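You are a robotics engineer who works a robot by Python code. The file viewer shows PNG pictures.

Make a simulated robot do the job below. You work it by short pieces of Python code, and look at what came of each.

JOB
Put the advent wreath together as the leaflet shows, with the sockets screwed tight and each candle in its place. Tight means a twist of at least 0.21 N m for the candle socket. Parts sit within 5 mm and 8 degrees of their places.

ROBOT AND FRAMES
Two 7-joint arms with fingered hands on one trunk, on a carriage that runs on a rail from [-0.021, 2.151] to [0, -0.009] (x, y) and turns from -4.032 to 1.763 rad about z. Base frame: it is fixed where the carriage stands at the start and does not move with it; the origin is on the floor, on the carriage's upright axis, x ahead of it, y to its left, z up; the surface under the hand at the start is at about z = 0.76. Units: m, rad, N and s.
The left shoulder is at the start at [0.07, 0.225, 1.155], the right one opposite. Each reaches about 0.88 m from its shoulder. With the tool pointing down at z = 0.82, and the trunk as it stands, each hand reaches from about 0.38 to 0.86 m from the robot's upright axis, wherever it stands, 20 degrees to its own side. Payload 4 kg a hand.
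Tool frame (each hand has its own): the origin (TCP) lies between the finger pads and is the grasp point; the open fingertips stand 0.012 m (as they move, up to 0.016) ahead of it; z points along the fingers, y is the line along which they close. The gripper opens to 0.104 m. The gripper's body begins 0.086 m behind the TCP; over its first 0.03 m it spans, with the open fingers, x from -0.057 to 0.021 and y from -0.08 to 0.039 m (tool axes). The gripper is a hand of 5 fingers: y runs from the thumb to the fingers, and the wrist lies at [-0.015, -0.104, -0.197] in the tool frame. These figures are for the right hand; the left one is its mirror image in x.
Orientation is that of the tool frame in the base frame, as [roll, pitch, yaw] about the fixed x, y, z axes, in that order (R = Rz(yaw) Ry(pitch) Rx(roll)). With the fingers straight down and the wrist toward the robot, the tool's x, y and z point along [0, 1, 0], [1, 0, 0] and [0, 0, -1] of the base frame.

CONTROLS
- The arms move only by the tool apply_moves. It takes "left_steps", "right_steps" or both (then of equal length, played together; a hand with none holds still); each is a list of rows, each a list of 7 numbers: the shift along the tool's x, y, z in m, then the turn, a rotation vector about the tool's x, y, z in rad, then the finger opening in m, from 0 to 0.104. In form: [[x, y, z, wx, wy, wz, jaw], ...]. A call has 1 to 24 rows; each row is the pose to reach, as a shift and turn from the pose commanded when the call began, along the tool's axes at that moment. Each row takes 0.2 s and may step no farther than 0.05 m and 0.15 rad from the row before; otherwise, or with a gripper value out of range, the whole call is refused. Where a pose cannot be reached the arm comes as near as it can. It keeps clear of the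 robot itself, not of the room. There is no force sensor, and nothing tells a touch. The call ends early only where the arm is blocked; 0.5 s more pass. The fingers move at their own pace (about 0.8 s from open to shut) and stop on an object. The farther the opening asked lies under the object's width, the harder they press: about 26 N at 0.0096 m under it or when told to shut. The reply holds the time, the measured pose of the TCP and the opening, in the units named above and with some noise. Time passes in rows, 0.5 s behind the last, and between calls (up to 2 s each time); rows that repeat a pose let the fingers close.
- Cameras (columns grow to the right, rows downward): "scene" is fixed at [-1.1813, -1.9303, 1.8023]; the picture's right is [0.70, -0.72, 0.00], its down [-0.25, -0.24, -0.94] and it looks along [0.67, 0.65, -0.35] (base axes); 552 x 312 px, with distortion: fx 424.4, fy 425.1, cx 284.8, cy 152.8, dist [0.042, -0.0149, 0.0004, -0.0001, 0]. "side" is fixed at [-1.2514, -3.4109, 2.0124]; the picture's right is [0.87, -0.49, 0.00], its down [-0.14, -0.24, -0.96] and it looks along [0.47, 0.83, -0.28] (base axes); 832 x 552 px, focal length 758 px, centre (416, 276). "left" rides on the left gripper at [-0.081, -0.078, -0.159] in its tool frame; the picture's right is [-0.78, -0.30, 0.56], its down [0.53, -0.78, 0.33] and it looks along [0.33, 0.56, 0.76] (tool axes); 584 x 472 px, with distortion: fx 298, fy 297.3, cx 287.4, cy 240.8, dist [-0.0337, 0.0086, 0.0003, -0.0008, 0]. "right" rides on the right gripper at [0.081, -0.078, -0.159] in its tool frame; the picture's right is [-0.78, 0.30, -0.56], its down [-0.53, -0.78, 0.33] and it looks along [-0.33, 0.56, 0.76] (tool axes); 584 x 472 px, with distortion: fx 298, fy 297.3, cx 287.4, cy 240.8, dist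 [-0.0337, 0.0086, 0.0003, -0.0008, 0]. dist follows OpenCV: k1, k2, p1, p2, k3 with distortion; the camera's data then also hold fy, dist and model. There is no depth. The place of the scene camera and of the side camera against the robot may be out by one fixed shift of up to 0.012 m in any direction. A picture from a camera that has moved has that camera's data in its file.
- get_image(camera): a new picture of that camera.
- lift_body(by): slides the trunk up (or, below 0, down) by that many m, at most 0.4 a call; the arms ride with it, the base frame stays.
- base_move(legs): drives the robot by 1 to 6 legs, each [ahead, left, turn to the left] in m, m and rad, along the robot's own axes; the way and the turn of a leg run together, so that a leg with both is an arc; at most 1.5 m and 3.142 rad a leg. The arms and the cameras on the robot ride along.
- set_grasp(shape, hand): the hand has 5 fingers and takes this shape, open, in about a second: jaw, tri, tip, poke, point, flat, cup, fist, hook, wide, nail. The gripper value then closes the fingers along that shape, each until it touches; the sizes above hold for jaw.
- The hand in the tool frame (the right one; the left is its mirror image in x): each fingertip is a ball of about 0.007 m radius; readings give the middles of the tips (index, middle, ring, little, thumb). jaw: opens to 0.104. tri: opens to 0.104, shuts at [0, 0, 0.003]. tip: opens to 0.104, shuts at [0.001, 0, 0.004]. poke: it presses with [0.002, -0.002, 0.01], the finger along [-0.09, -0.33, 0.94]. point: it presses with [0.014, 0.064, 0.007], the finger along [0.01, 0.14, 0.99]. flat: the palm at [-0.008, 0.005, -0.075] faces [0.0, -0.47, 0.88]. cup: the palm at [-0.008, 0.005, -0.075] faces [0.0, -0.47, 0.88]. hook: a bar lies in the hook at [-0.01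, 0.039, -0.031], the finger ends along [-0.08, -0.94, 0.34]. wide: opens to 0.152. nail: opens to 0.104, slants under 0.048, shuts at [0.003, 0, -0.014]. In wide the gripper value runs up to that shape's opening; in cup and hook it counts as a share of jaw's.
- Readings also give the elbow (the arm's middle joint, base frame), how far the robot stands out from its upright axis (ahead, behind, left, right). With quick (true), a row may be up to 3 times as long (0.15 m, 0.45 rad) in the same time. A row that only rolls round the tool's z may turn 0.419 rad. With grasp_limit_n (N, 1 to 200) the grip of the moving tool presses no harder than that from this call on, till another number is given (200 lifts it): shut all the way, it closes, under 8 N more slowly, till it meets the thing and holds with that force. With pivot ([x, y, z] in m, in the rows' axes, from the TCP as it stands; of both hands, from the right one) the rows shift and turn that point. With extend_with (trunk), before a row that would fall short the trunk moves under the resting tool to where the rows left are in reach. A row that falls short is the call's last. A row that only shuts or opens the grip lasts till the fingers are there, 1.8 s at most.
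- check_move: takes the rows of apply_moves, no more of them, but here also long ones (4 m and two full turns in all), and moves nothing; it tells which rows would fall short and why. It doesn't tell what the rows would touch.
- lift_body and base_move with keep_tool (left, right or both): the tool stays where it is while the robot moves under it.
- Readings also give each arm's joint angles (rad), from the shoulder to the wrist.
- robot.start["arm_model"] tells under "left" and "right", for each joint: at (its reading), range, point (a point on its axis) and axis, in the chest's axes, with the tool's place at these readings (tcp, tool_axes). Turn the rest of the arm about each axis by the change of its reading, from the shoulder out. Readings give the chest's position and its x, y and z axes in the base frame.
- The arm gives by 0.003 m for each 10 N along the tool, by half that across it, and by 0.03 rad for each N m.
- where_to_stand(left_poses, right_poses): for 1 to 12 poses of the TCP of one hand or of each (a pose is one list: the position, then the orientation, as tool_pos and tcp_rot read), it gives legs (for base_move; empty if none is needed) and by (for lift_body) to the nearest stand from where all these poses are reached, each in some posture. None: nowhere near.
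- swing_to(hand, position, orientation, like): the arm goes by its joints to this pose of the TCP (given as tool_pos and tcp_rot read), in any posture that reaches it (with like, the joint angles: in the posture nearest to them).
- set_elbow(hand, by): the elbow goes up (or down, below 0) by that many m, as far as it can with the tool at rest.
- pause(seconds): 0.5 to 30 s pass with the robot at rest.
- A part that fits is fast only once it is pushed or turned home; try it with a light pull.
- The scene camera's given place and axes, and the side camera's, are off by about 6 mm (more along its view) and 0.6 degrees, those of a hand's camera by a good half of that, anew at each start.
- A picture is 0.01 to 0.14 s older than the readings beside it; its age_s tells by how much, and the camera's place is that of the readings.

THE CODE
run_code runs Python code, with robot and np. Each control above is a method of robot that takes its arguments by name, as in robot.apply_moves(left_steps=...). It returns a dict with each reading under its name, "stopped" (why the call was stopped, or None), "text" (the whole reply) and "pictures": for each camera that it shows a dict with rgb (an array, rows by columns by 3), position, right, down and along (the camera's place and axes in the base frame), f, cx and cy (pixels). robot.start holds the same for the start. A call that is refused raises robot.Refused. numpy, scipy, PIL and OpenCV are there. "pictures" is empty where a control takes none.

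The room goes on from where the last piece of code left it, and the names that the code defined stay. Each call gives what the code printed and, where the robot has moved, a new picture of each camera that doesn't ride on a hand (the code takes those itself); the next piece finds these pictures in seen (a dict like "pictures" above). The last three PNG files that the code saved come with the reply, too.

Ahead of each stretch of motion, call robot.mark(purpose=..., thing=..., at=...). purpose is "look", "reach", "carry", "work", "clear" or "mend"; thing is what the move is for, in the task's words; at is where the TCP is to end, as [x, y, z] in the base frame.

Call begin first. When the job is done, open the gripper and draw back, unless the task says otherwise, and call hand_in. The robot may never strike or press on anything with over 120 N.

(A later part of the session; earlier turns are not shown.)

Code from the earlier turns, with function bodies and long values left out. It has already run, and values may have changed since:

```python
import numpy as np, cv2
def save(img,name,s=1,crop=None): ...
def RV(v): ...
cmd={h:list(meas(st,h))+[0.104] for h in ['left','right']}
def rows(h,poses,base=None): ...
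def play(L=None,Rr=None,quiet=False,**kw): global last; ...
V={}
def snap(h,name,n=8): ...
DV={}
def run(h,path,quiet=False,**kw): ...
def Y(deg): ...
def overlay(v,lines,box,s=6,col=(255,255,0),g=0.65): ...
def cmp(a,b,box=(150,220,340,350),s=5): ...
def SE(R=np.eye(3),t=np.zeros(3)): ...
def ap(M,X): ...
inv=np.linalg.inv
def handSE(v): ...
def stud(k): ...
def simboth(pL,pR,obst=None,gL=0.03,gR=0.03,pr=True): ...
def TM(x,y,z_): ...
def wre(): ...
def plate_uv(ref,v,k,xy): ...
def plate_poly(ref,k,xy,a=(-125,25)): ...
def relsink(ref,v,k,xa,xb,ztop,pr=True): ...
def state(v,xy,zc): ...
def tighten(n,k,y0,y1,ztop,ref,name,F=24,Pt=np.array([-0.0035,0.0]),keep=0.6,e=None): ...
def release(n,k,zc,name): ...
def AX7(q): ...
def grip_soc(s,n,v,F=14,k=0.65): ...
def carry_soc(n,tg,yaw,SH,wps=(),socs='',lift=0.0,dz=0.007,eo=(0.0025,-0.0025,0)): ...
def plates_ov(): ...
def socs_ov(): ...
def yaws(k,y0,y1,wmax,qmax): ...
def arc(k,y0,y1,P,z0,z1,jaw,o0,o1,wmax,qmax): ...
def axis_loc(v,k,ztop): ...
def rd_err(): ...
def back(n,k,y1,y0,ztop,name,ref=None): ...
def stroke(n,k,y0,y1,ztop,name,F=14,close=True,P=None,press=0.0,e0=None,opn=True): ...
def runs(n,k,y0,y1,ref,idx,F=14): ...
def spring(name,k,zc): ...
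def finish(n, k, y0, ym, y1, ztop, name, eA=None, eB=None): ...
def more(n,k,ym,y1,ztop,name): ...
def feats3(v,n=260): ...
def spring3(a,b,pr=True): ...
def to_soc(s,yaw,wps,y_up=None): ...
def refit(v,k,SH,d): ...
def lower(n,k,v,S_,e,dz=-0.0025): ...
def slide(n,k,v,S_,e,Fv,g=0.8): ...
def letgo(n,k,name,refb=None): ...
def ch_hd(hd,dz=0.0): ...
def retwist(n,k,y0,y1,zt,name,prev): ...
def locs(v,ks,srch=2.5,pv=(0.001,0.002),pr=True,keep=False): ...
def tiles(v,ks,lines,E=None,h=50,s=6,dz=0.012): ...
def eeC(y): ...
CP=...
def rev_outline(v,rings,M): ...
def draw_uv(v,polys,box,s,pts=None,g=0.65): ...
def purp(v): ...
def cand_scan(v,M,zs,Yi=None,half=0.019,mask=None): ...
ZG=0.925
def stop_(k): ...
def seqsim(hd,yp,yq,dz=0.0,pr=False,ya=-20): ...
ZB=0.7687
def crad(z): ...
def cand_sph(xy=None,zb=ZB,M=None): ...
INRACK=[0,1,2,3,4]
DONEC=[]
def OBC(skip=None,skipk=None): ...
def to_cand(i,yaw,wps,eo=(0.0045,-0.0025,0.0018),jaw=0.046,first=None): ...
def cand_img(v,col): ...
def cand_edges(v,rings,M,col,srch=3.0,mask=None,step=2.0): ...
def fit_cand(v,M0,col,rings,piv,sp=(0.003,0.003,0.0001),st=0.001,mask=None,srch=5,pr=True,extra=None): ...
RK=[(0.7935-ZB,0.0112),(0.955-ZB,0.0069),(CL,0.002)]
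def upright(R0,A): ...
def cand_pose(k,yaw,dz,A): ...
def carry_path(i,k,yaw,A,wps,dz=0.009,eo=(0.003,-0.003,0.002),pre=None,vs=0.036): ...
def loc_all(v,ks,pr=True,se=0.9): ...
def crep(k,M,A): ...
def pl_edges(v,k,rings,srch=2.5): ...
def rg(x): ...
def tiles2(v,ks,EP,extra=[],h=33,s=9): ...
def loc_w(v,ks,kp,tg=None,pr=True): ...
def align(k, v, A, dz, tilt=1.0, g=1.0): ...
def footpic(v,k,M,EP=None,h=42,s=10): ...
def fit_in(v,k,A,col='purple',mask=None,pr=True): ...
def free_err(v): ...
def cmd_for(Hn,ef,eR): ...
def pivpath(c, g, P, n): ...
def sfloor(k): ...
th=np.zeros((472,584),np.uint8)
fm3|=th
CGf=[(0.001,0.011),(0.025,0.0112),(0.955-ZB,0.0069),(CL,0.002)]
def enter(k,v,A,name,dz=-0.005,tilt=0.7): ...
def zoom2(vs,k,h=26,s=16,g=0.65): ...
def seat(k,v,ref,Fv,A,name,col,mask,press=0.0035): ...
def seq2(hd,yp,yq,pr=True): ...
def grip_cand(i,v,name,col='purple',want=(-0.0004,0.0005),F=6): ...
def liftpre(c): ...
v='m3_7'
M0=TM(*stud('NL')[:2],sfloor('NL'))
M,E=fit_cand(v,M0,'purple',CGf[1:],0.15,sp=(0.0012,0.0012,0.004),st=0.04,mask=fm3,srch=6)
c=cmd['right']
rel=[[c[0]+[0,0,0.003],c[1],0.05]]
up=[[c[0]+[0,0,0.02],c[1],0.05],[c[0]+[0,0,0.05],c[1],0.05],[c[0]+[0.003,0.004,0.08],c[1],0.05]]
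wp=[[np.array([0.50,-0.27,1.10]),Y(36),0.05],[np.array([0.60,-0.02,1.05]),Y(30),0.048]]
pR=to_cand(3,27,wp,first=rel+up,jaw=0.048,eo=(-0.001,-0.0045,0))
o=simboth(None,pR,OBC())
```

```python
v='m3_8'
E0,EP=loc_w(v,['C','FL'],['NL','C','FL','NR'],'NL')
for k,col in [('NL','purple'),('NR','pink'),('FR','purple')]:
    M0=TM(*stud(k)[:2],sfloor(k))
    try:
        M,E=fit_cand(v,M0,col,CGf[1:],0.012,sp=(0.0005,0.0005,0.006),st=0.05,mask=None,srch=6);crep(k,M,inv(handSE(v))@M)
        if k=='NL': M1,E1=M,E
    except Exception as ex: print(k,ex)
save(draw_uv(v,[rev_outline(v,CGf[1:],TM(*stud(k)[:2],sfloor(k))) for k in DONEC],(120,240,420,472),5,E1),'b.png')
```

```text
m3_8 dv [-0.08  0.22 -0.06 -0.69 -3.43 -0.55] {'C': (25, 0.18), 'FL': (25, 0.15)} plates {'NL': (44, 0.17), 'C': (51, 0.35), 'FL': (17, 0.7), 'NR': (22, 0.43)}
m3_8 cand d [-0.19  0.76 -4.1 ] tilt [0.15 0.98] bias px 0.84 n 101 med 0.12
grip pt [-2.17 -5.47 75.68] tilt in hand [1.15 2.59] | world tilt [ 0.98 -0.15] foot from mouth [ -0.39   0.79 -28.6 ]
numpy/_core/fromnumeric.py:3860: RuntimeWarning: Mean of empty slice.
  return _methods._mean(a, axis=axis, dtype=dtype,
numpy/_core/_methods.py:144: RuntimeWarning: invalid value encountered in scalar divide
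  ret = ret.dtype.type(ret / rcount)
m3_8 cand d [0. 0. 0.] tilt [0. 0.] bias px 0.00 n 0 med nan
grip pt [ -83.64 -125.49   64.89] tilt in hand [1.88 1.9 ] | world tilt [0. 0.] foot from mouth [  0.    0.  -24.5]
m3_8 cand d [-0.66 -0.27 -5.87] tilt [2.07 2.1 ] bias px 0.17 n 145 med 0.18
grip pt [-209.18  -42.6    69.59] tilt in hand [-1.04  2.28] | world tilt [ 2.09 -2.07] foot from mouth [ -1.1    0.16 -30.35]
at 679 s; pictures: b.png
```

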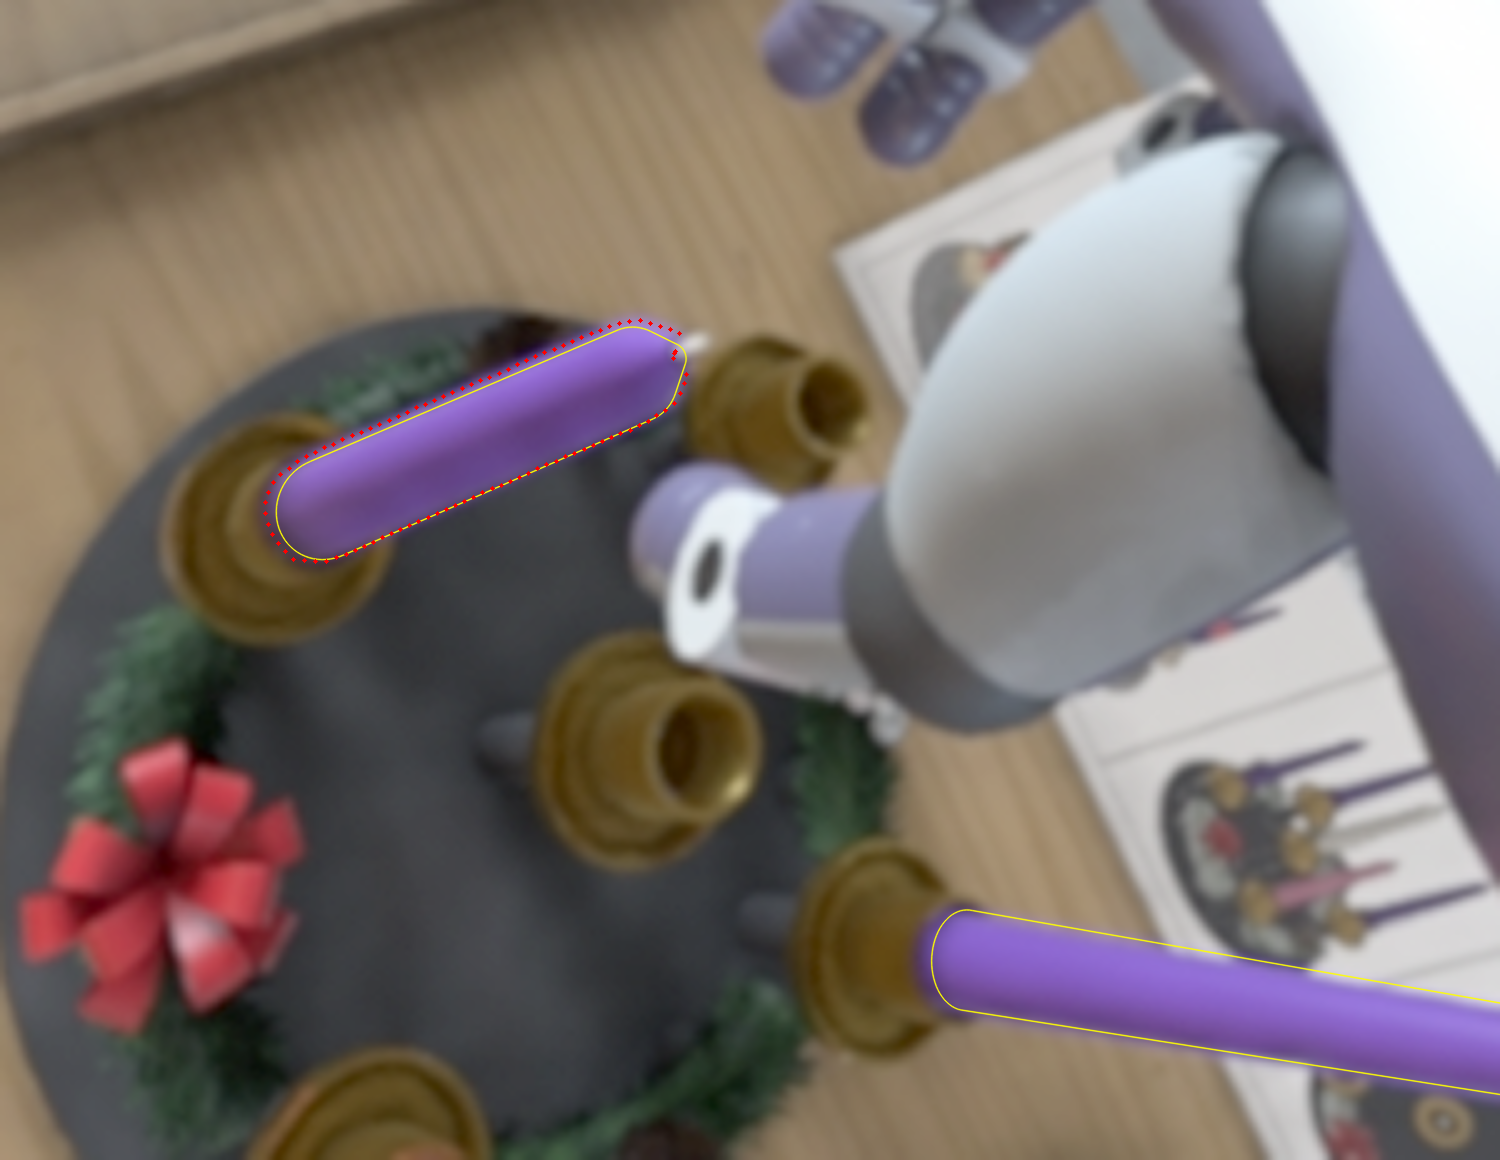

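```python
wp=[[np.array([0.50,-0.27,1.095]),Y(36),0.05],[np.array([0.60,-0.02,1.05]),Y(30),0.048]]
pR=to_cand(3,27,wp,jaw=0.048,eo=(-0.001,-0.0045,0))
o=simboth(None,pR,OBC());print(np.round(o[:,2],3))
robot.mark(purpose='reach',thing='white candle in the rack',at=np.r_[CP[3],ZG].round(3).tolist())
r=run('right',pR);snap('right','m4_1',12)
v='m4_1'
save(np.hstack([overlay(v,[],(150,220,370,380),4),draw_uv(v,[rev_outline(v,RK,TM(*CP[3],ZB))],(150,220,370,380),4)]),'b.png')
```

```text
rows 17 arm-arm 0.340 (row 3) obst L 0.235 R 0.009 (row 16) ik err [0.0001 0.0001] marg [0.5  0.26] 
 qL [-0.2   1.2  -0.19  2.02 -0.17 -0.33 -0.05] qR [ 1.22  0.32 -1.25  1.01  0.82 -1.01  0.63] elbows [-0.13  0.53  1.11] [ 0.47 -0.16  1.13]
[0.017 0.037 0.069 0.104 0.142 0.147 0.115 0.098 0.093 0.071 0.058 0.055 0.052 0.035 0.025 0.013 0.009]
right pos [0.7459 0.1558 0.9248] err mm [ 2.  -2.  -0.2] rot err [-0.006 -0.005  0.005] gap 0.0489 q [1.236, 0.326, -1.279, 1.002, 0.841, -0.998, 0.628]
at 683 s; pictures: scene, side, b.png
```

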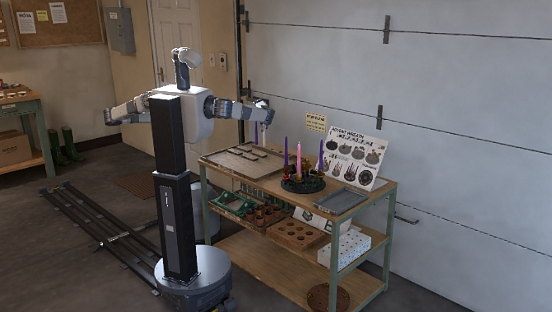

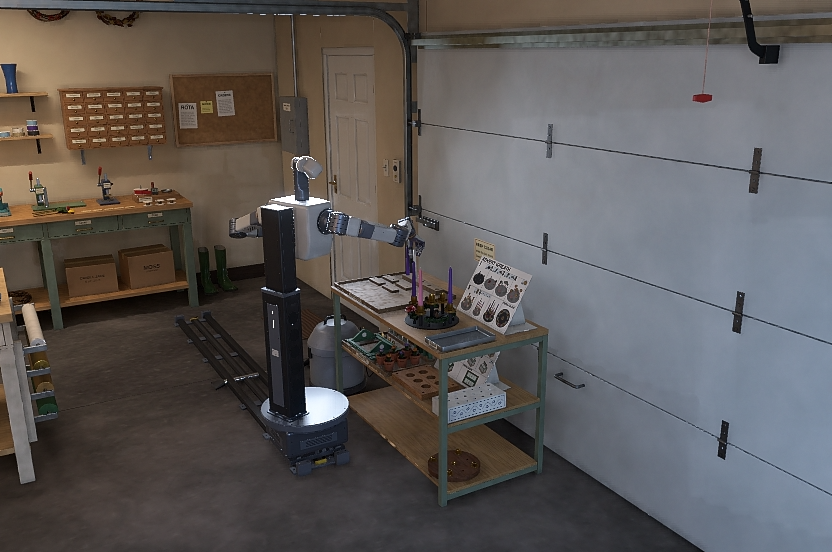

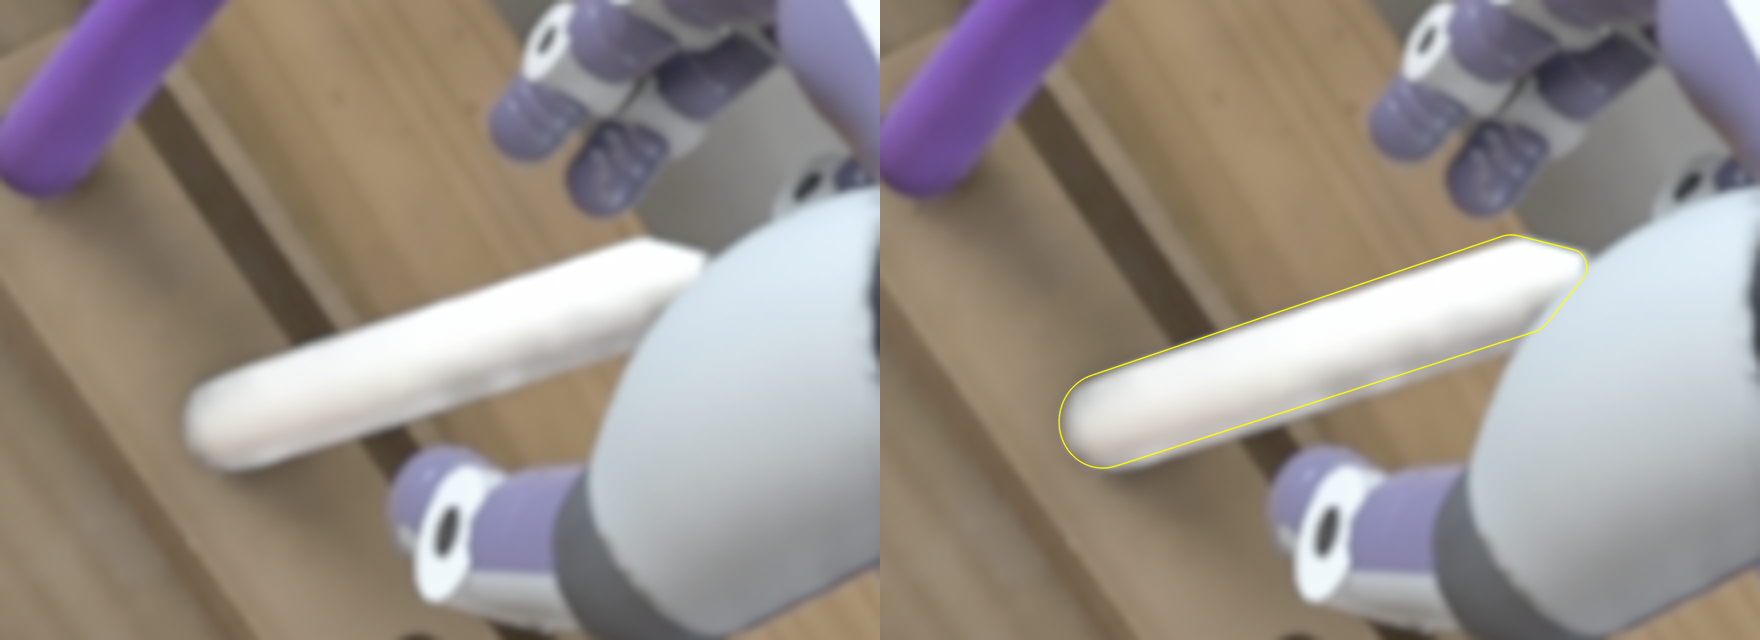

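```python
v='m4_1'
M,E=fit_cand(v,TM(*CP[3],ZB),'white',RK,0.156,srch=7,mask=cv2.dilate(th,np.ones((5,5),np.uint8)),st=0.0005);A=inv(handSE(v))@M;a=ap(A,np.array([0,0,0.154]));print('axis in hand',np.round(a*1e3,2))
save(draw_uv(v,[rev_outline(v,RK,M)],(180,240,350,360),8,E),'b.png')
```

```text
m4_1 cand d [ 1.64 -1.96 -0.01] tilt [ 0.01 -0.01] bias px 0.55 n 122 med 0.09
axis in hand [-3.15 -2.36  1.82]
at 683 s; pictures: b.png
```

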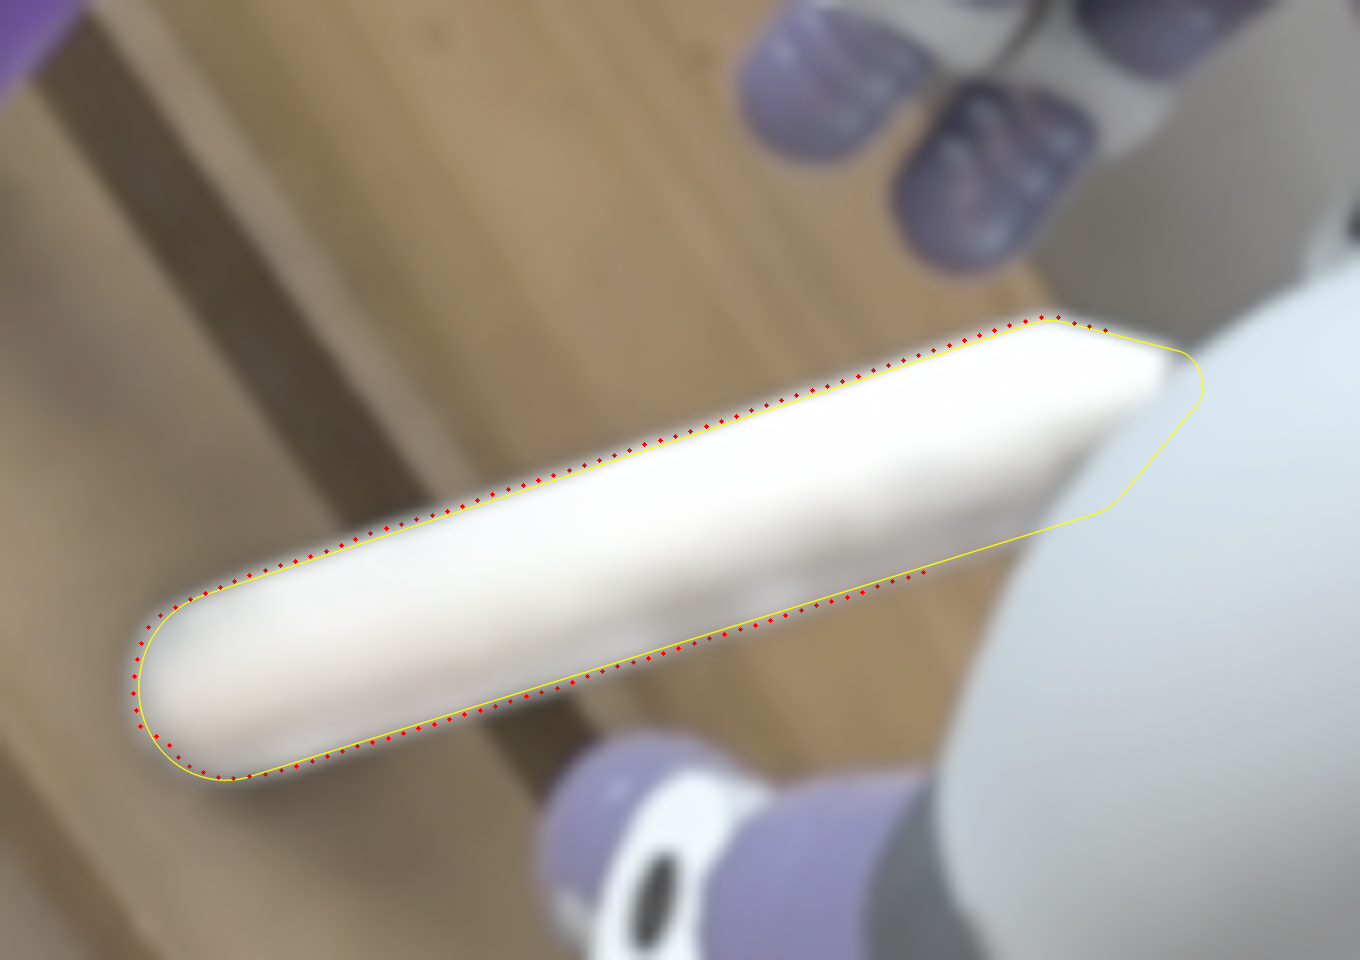

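```python
A2=grip_cand(3,'m4_1','m4_2',col='white')
```

```text
m4_1 cand d [ 1.64 -1.96 -0.01] tilt [ 0.01 -0.01] bias px 0.55 n 122 med 0.09
axis in hand [-3.15 -2.36  1.82]
right pos [0.745  0.152  0.9249] err mm [ 2.4 -2.1 -0.1] rot err [-0.006 -0.005  0.005] gap 0.0079 q [1.23, 0.342, -1.278, 1.023, 0.84, -1.002, 0.632]
[[0.009, 0.0128, 0.0044], [-0.0089, 0.0039, 0.0034], [-0.0253, -0.0081, -0.0576], [-0.0358, -0.0086, -0.0639], [0.0, -0.0124, 0.0028]]
m4_2 cand d [-1.17  0.21  0.  ] tilt [-1.28  0.18] bias px 0.57 n 95 med 0.16
axis in hand [3.15 1.57 1.83] [0.6374 0.7553]
at 685 s; pictures: scene, side, b.png
```

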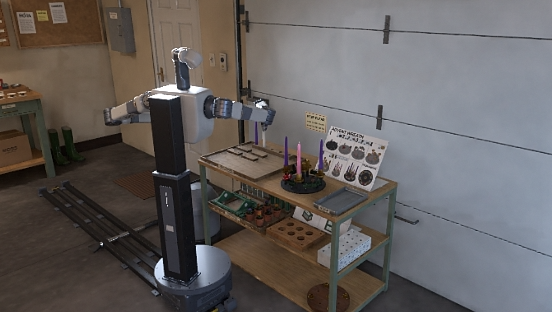

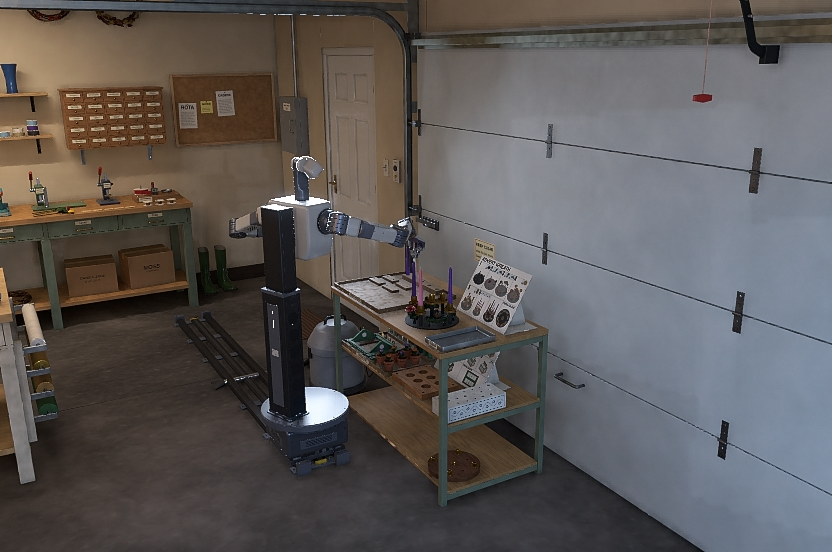

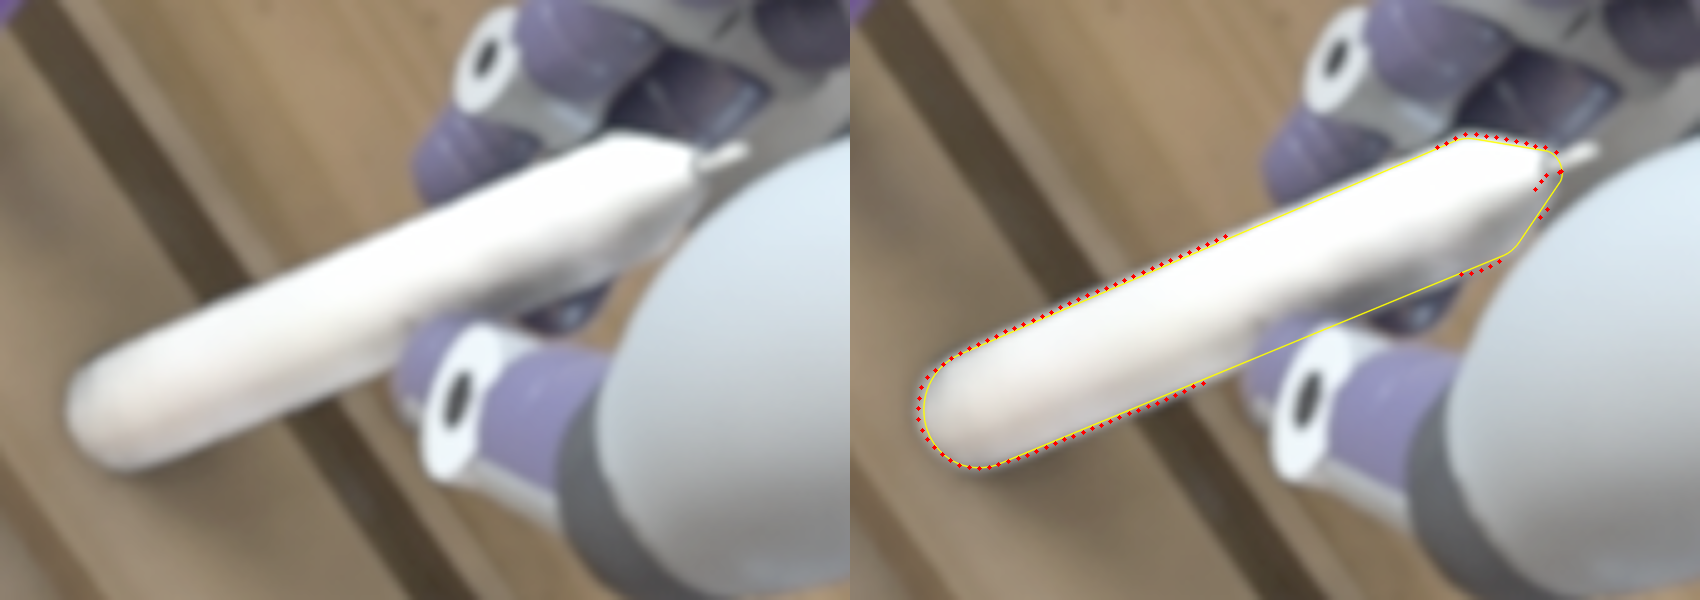

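```python
for v in ['m2_2','m2_3','m3_2','m3_3']:
    print(v,{k:V[v][k] for k in V[v] if 'tip' in k or 'jaw' in k})
pre=liftpre(cmd['right'])
wps=[[np.array([0.73,0.11,1.02]),Y(28),0.0],[np.array([0.64,-0.12,1.085]),Y(31),0.0],[np.array([0.565,-0.33,1.09]),Y(34),0.0]]
pR,o,cl=carry_path(3,'C',35,A2,wps,pre=pre,dz=0.008,eo=(0.002,-0.004,0))
print(np.round([s[0] for s in pR],3));print(np.round(o[:,2],3))
```

```text
m2_2 {'tips': array([[ 0.0097,  0.01  ,  0.0035],
       [-0.0089,  0.0097,  0.004 ],
       [-0.0243, -0.0075, -0.0604],
       [-0.0358, -0.0084, -0.0654],
       [ 0.0006, -0.013 ,  0.003 ]])}
m2_3 {'tips': array([[ 0.0095,  0.0095,  0.0039],
       [-0.0089,  0.0097,  0.004 ],
       [-0.0252, -0.0041, -0.0653],
       [-0.037 , -0.0058, -0.0697],
       [-0.0015, -0.0136,  0.0028]])}
m3_2 {'tips': array([[ 0.0104,  0.0093,  0.0048],
       [-0.0088,  0.0094,  0.0037],
       [-0.0248, -0.0072, -0.0555],
       [-0.0356, -0.008 , -0.0617],
       [-0.0015, -0.0152,  0.0022]])}
m3_3 {'tips': array([[ 0.0098,  0.009 ,  0.0048],
       [-0.0091,  0.0084,  0.0045],
       [-0.0241, -0.004 , -0.065 ],
       [-0.0368, -0.0053, -0.0701],
       [-0.0012, -0.0126,  0.003 ]])}
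rows 25 arm-arm 0.340 (row 4) obst L 0.235 R 0.045 (row 0) ik err [0.0001 0.0001] marg [0.5  0.47] 
 qL [-0.2   1.2  -0.19  2.02 -0.17 -0.33 -0.05] qR [ 1.27  2.09 -1.39  1.87  2.07 -0.89 -0.62] elbows [-0.13  0.53  1.11] [ 0.12 -0.52  1.29]
candle clr [0.059 0.059 0.06  0.067 0.087 0.111 0.143 0.178 0.213 0.193 0.174 0.161 0.151 0.142 0.139 0.127 0.105 0.09  0.077 0.066 0.041 0.021 0.01  0.007 0.004]
[[ 0.743  0.154  0.929]
 [ 0.743  0.154  0.939]
 [ 0.743  0.154  0.955]
 [ 0.741  0.147  0.966]
 [ 0.735  0.128  0.993]
 [ 0.728  0.105  1.018]
 [ 0.716  0.075  1.03 ]
 [ 0.703  0.042  1.039]
 [ 0.691  0.009  1.049]
 [ 0.678 -0.024  1.058]
 [ 0.665 -0.056  1.067]
 [ 0.652 -0.089  1.076]
 [ 0.639 -0.122  1.084]
 [ 0.627 -0.156  1.086]
 [ 0.615 -0.19   1.087]
 [ 0.603 -0.224  1.087]
 [ 0.59  -0.259  1.088]
 [ 0.578 -0.293  1.089]
 [ 0.565 -0.327  1.089]
 [ 0.548 -0.359  1.088]
 [ 0.529 -0.391  1.085]
 [ 0.516 -0.415  1.074]
 [ 0.513 -0.421  1.063]
 [ 0.513 -0.421  1.06 ]
 [ 0.513 -0.421  1.057]]
[0.045 0.046 0.048 0.056 0.08  0.102 0.085 0.074 0.074 0.085 0.104 0.106 0.113 0.13  0.156 0.145 0.117 0.094 0.079 0.072 0.08  0.077 0.068 0.067 0.066]
at 685 s; pictures: none, as the robot has not moved
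```

```python
snap('right','m4_2b',30)
print(V['m4_2']['tips'],V['m4_2b']['tips'])
save(cmp('m4_2','m4_2b',(150,240,350,370),4),'c.png')
save(np.hstack([overlay(v,[],(230,235,350,335),5) for v in ['m2_2','m3_2','m4_2b']]),'b.png')
```

```text
[[ 0.009   0.0128  0.0044]
 [-0.0089  0.0039  0.0034]
 [-0.0253 -0.0081 -0.0576]
 [-0.0358 -0.0086 -0.0639]
 [ 0.     -0.0124  0.0028]] [[ 0.009   0.0128  0.0044]
 [-0.0089  0.0039  0.0034]
 [-0.0253 -0.0081 -0.0576]
 [-0.0358 -0.0086 -0.0639]
 [ 0.     -0.0124  0.0028]]
at 685 s; pictures: c.png, b.png
```

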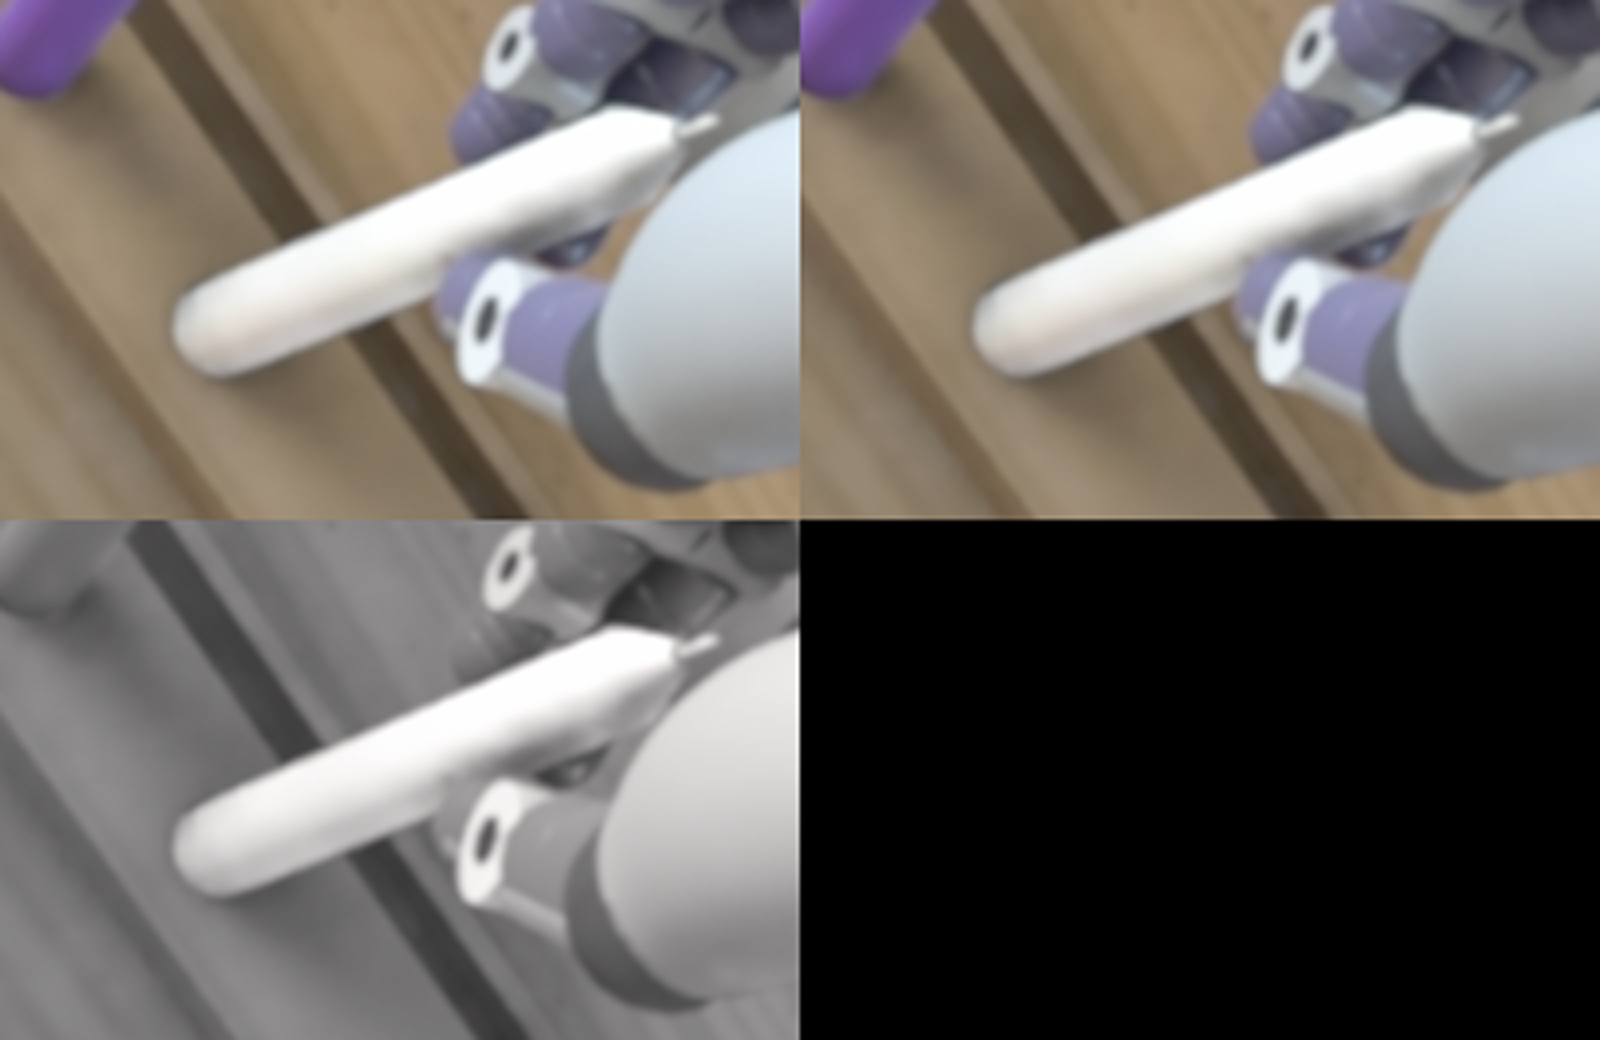

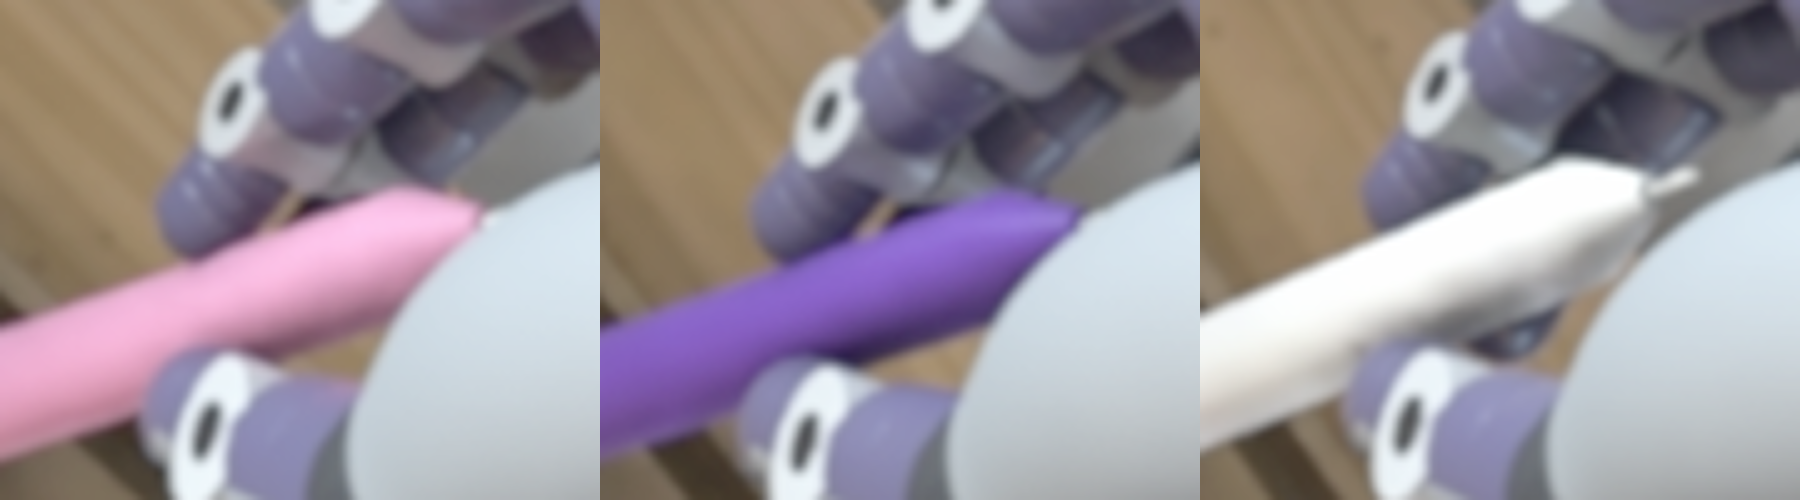

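```python
robot.mark(purpose='carry',thing='white candle to the centre socket',at=np.r_[stud('C')[:2],sfloor('C')+0.155].round(3).tolist())
c=robot.check_move(right_steps=rows('right',pR[1:]));print(c['text'][:200])
r=play(Rr=pR[:3]);t=np.array(r['right_fingertips']);print(t)
INRACK.remove(3)
ok=t[0,1]-t[4,1]>0.020 and t[1,1]>0.001
if ok:
    r=play(Rr=pR[3:]);print(r['right_fingertips'])
snap('right','m4_3',14)
save(draw_uv('m4_3',[rev_outline('m4_3',CGf,handSE('m4_3')@A2)],(130,220,370,400),5),'b.png')
```

```text
every row is in reach
right fingertips at the last pose, as now bent (base frame): [[0.521, -0.41, 1.054], [0.524, -0.43, 1.055], [0.524, -0.45, 1.115], [0.529, -0.46, 1.121], [0.506, -0.432, 1.055]]
right pos [0.743  0.1515 0.9528] err mm [-0.1 -2.6 -2.2] rot err [-0.003 -0.005  0.005] gap 0.0068 q [1.265, 0.358, -1.257, 1.063, 0.857, -1.059, 0.627]
[[ 0.009   0.0128  0.0044]
 [-0.008   0.004   0.0034]
 [-0.0247 -0.0054 -0.065 ]
 [-0.0362 -0.0076 -0.0698]
 [-0.0005 -0.0122  0.0019]]
right pos [ 0.5151 -0.4253  1.0577] err mm [ 1.7 -4.6  0.9] rot err [-0.007 -0.001  0.004] gap 0.006 q [1.288, 2.08, -1.377, 1.847, 2.056, -0.922, -0.621]
[[0.009, 0.0128, 0.0044], [-0.0079, 0.0039, 0.0039], [-0.0245, -0.0039, -0.0662], [-0.0368, -0.005, -0.0714], [-0.0005, -0.0122, 0.0019]]
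at 691 s; pictures: scene, side, b.png
```

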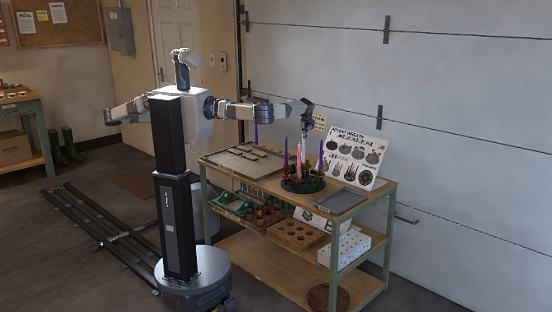

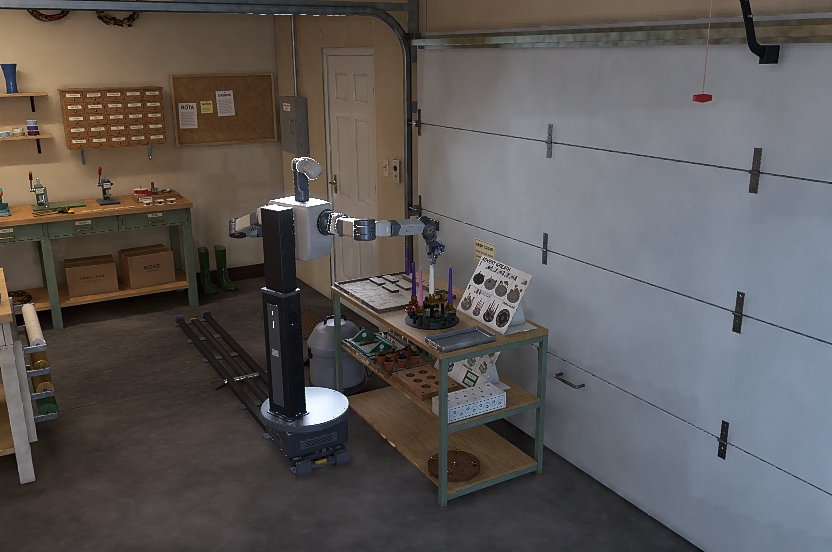

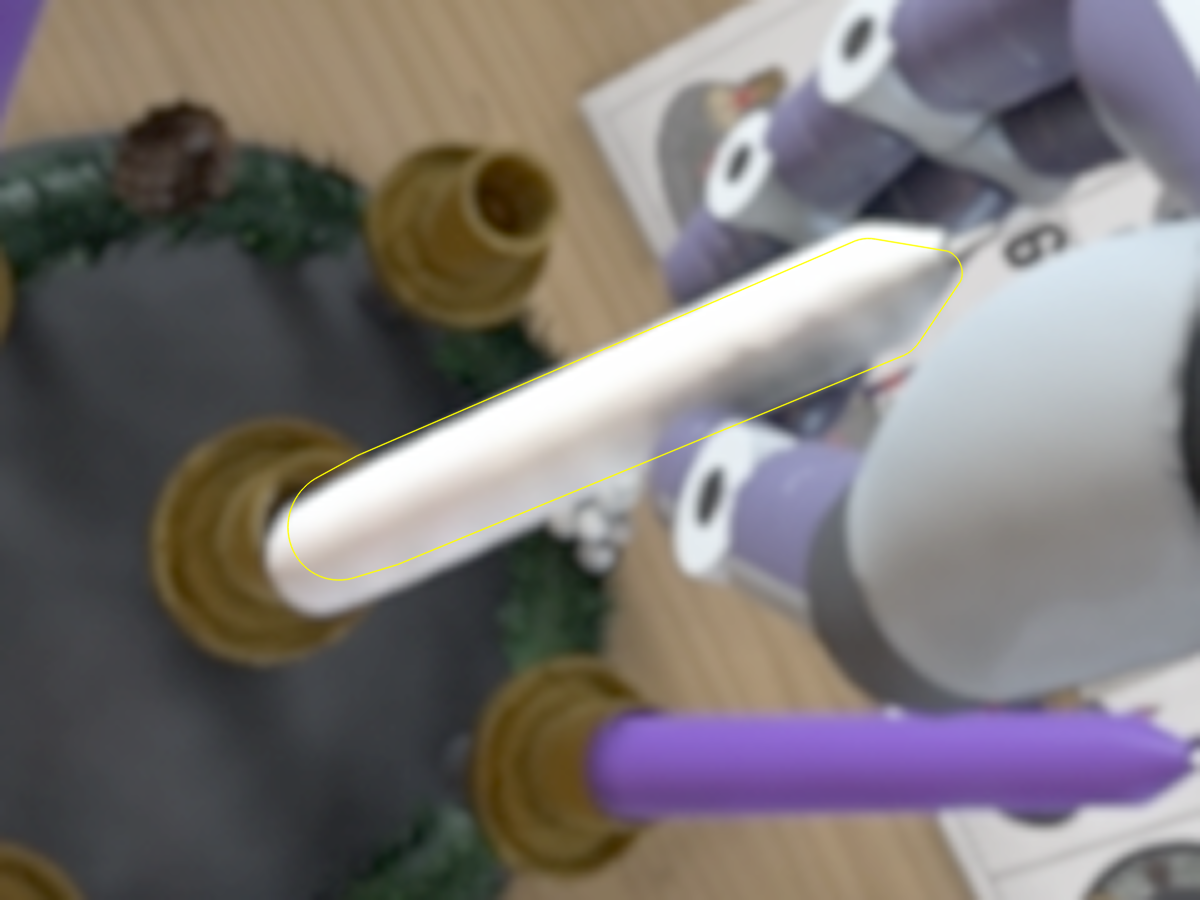

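```python
v='m4_3';k='C'
E0,EP=loc_w(v,['FL'],['C','FL','NL','NR','FR'],k)
g=np.array([0,0,0.154])
Ai=A2.copy();Hn=handSE(v)
# start guess: foot swung toward tool -y
Rg=RV([np.radians(4.0),0,0]);Ai=SE(np.eye(3),ap(A2,g))@SE(Rg)@SE(np.eye(3),-ap(A2,g))@A2
print(np.round(Ai[:3,3]*1e3,1),np.round(A2[:3,3]*1e3,1))
M,E=fit_cand(v,Hn@Ai,'white',CGf,0.15,sp=(0.001,0.001,0.0005),st=0.06,mask=fm3,srch=5)
A=inv(handSE(v))@M;crep(k,M,A)
save(draw_uv(v,[rev_outline(v,CGf,M)],(160,240,350,370),8,E),'b.png');save(footpic(v,k,M,EP),'c.png')
```

```text
m4_3 dv [-0.79  0.36 -0.49  0.02 -1.71 -1.58] {'FL': (25, 0.28)} plates {'C': (44, 0.32), 'FL': (44, 0.41), 'NL': (48, 0.54), 'NR': (56, 0.46), 'FR': (38, 0.62)}
[  1.4 -11.2 155.3] [  1.4  -0.5 155.8]
m4_3 cand d [0.17 0.21 0.09] tilt [ 0.8  -1.24] bias px 0.74 n 103 med 0.1
grip pt [ 3.26  1.84 -0.24] tilt in hand [0.5  3.28] | world tilt [2.24 1.85] foot from mouth [-6.88 -5.89  9.09]
at 691 s; pictures: b.png, c.png
```

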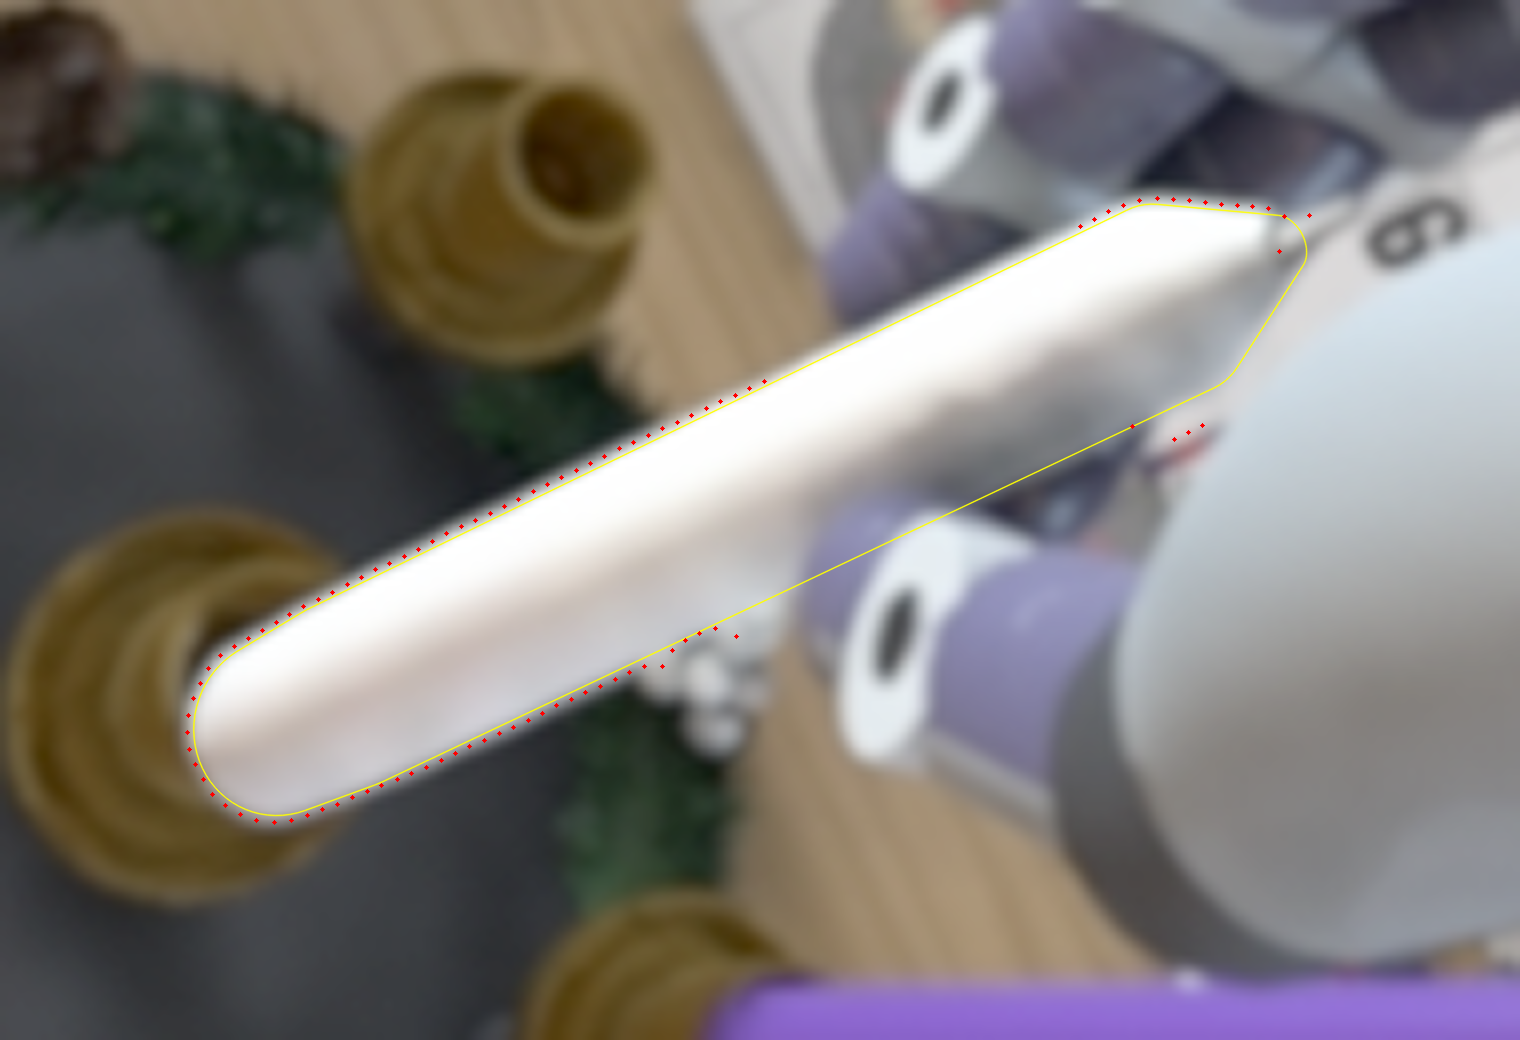

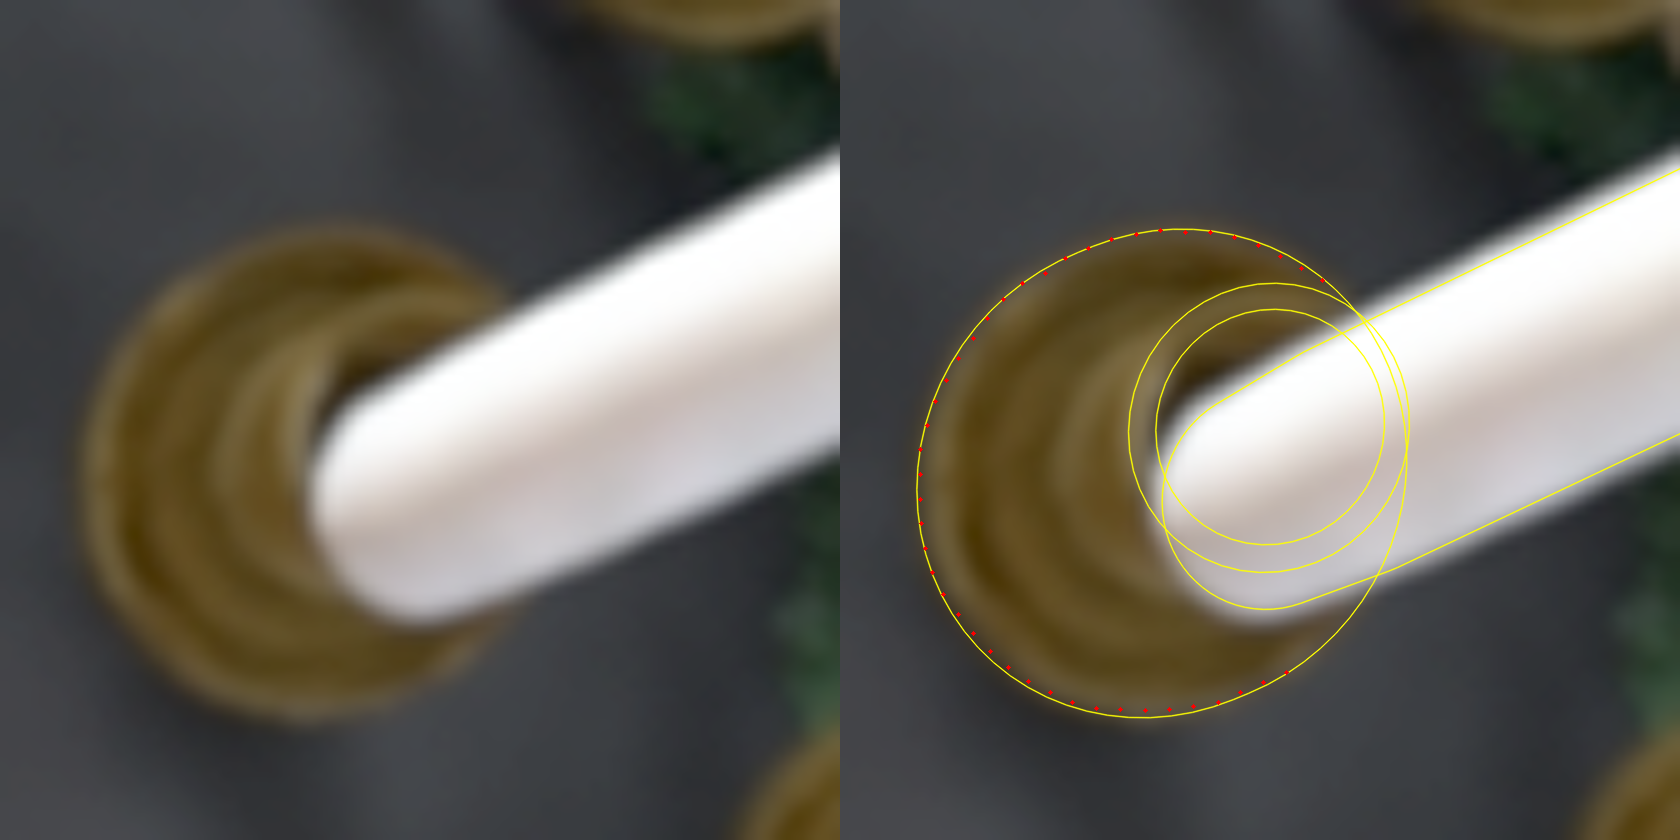

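```python
c=cmd['right'];g1=align(k,v,A,0.003,tilt=0.75)
r=play(Rr=pivpath(c,g1,A[:3,3],4));print(r['right_fingertips']);snap('right','m4_4',16)
v='m4_4';E0,EP=loc_w(v,['FL'],['C','FL','NL','NR','FR'],k)
M,E=fit_cand(v,handSE(v)@A,'white',CGf,0.15,sp=(0.0006,0.0006,0.0004),st=0.06,mask=fm3,srch=5)
A3=inv(handSE(v))@M;crep(k,M,A3)
save(draw_uv(v,[rev_outline(v,CGf,M)],(160,240,350,370),8,E),'b.png');save(footpic(v,k,M,EP),'c.png')
```

```text
right pos [ 0.5177 -0.4221  1.0534] err mm [ 2.  -3.6  2.6] rot err [-0.001 -0.002  0.008] gap 0.006 q [1.318, 2.087, -1.422, 1.85, 2.089, -0.878, -0.661]
[[0.009, 0.0128, 0.0044], [-0.0079, 0.0039, 0.0039], [-0.0245, -0.0039, -0.0662], [-0.0368, -0.005, -0.0714], [0.0001, -0.012, 0.0029]]
m4_4 dv [-1.09 -0.27 -0.49  2.97 -0.98 -0.01] {'FL': (25, 0.23)} plates {'C': (49, 0.26), 'FL': (41, 0.49), 'NL': (52, 0.38), 'NR': (47, 0.6), 'FR': (41, 0.83)}
m4_4 cand d [-0.18  0.14 -0.09] tilt [-0.24 -0.02] bias px 0.62 n 98 med 0.1
grip pt [ 3.49  1.74 -0.15] tilt in hand [0.72 3.38] | world tilt [0.27 0.29] foot from mouth [0.33 1.32 4.1 ]
at 692 s; pictures: scene, side, b.png, c.png
```

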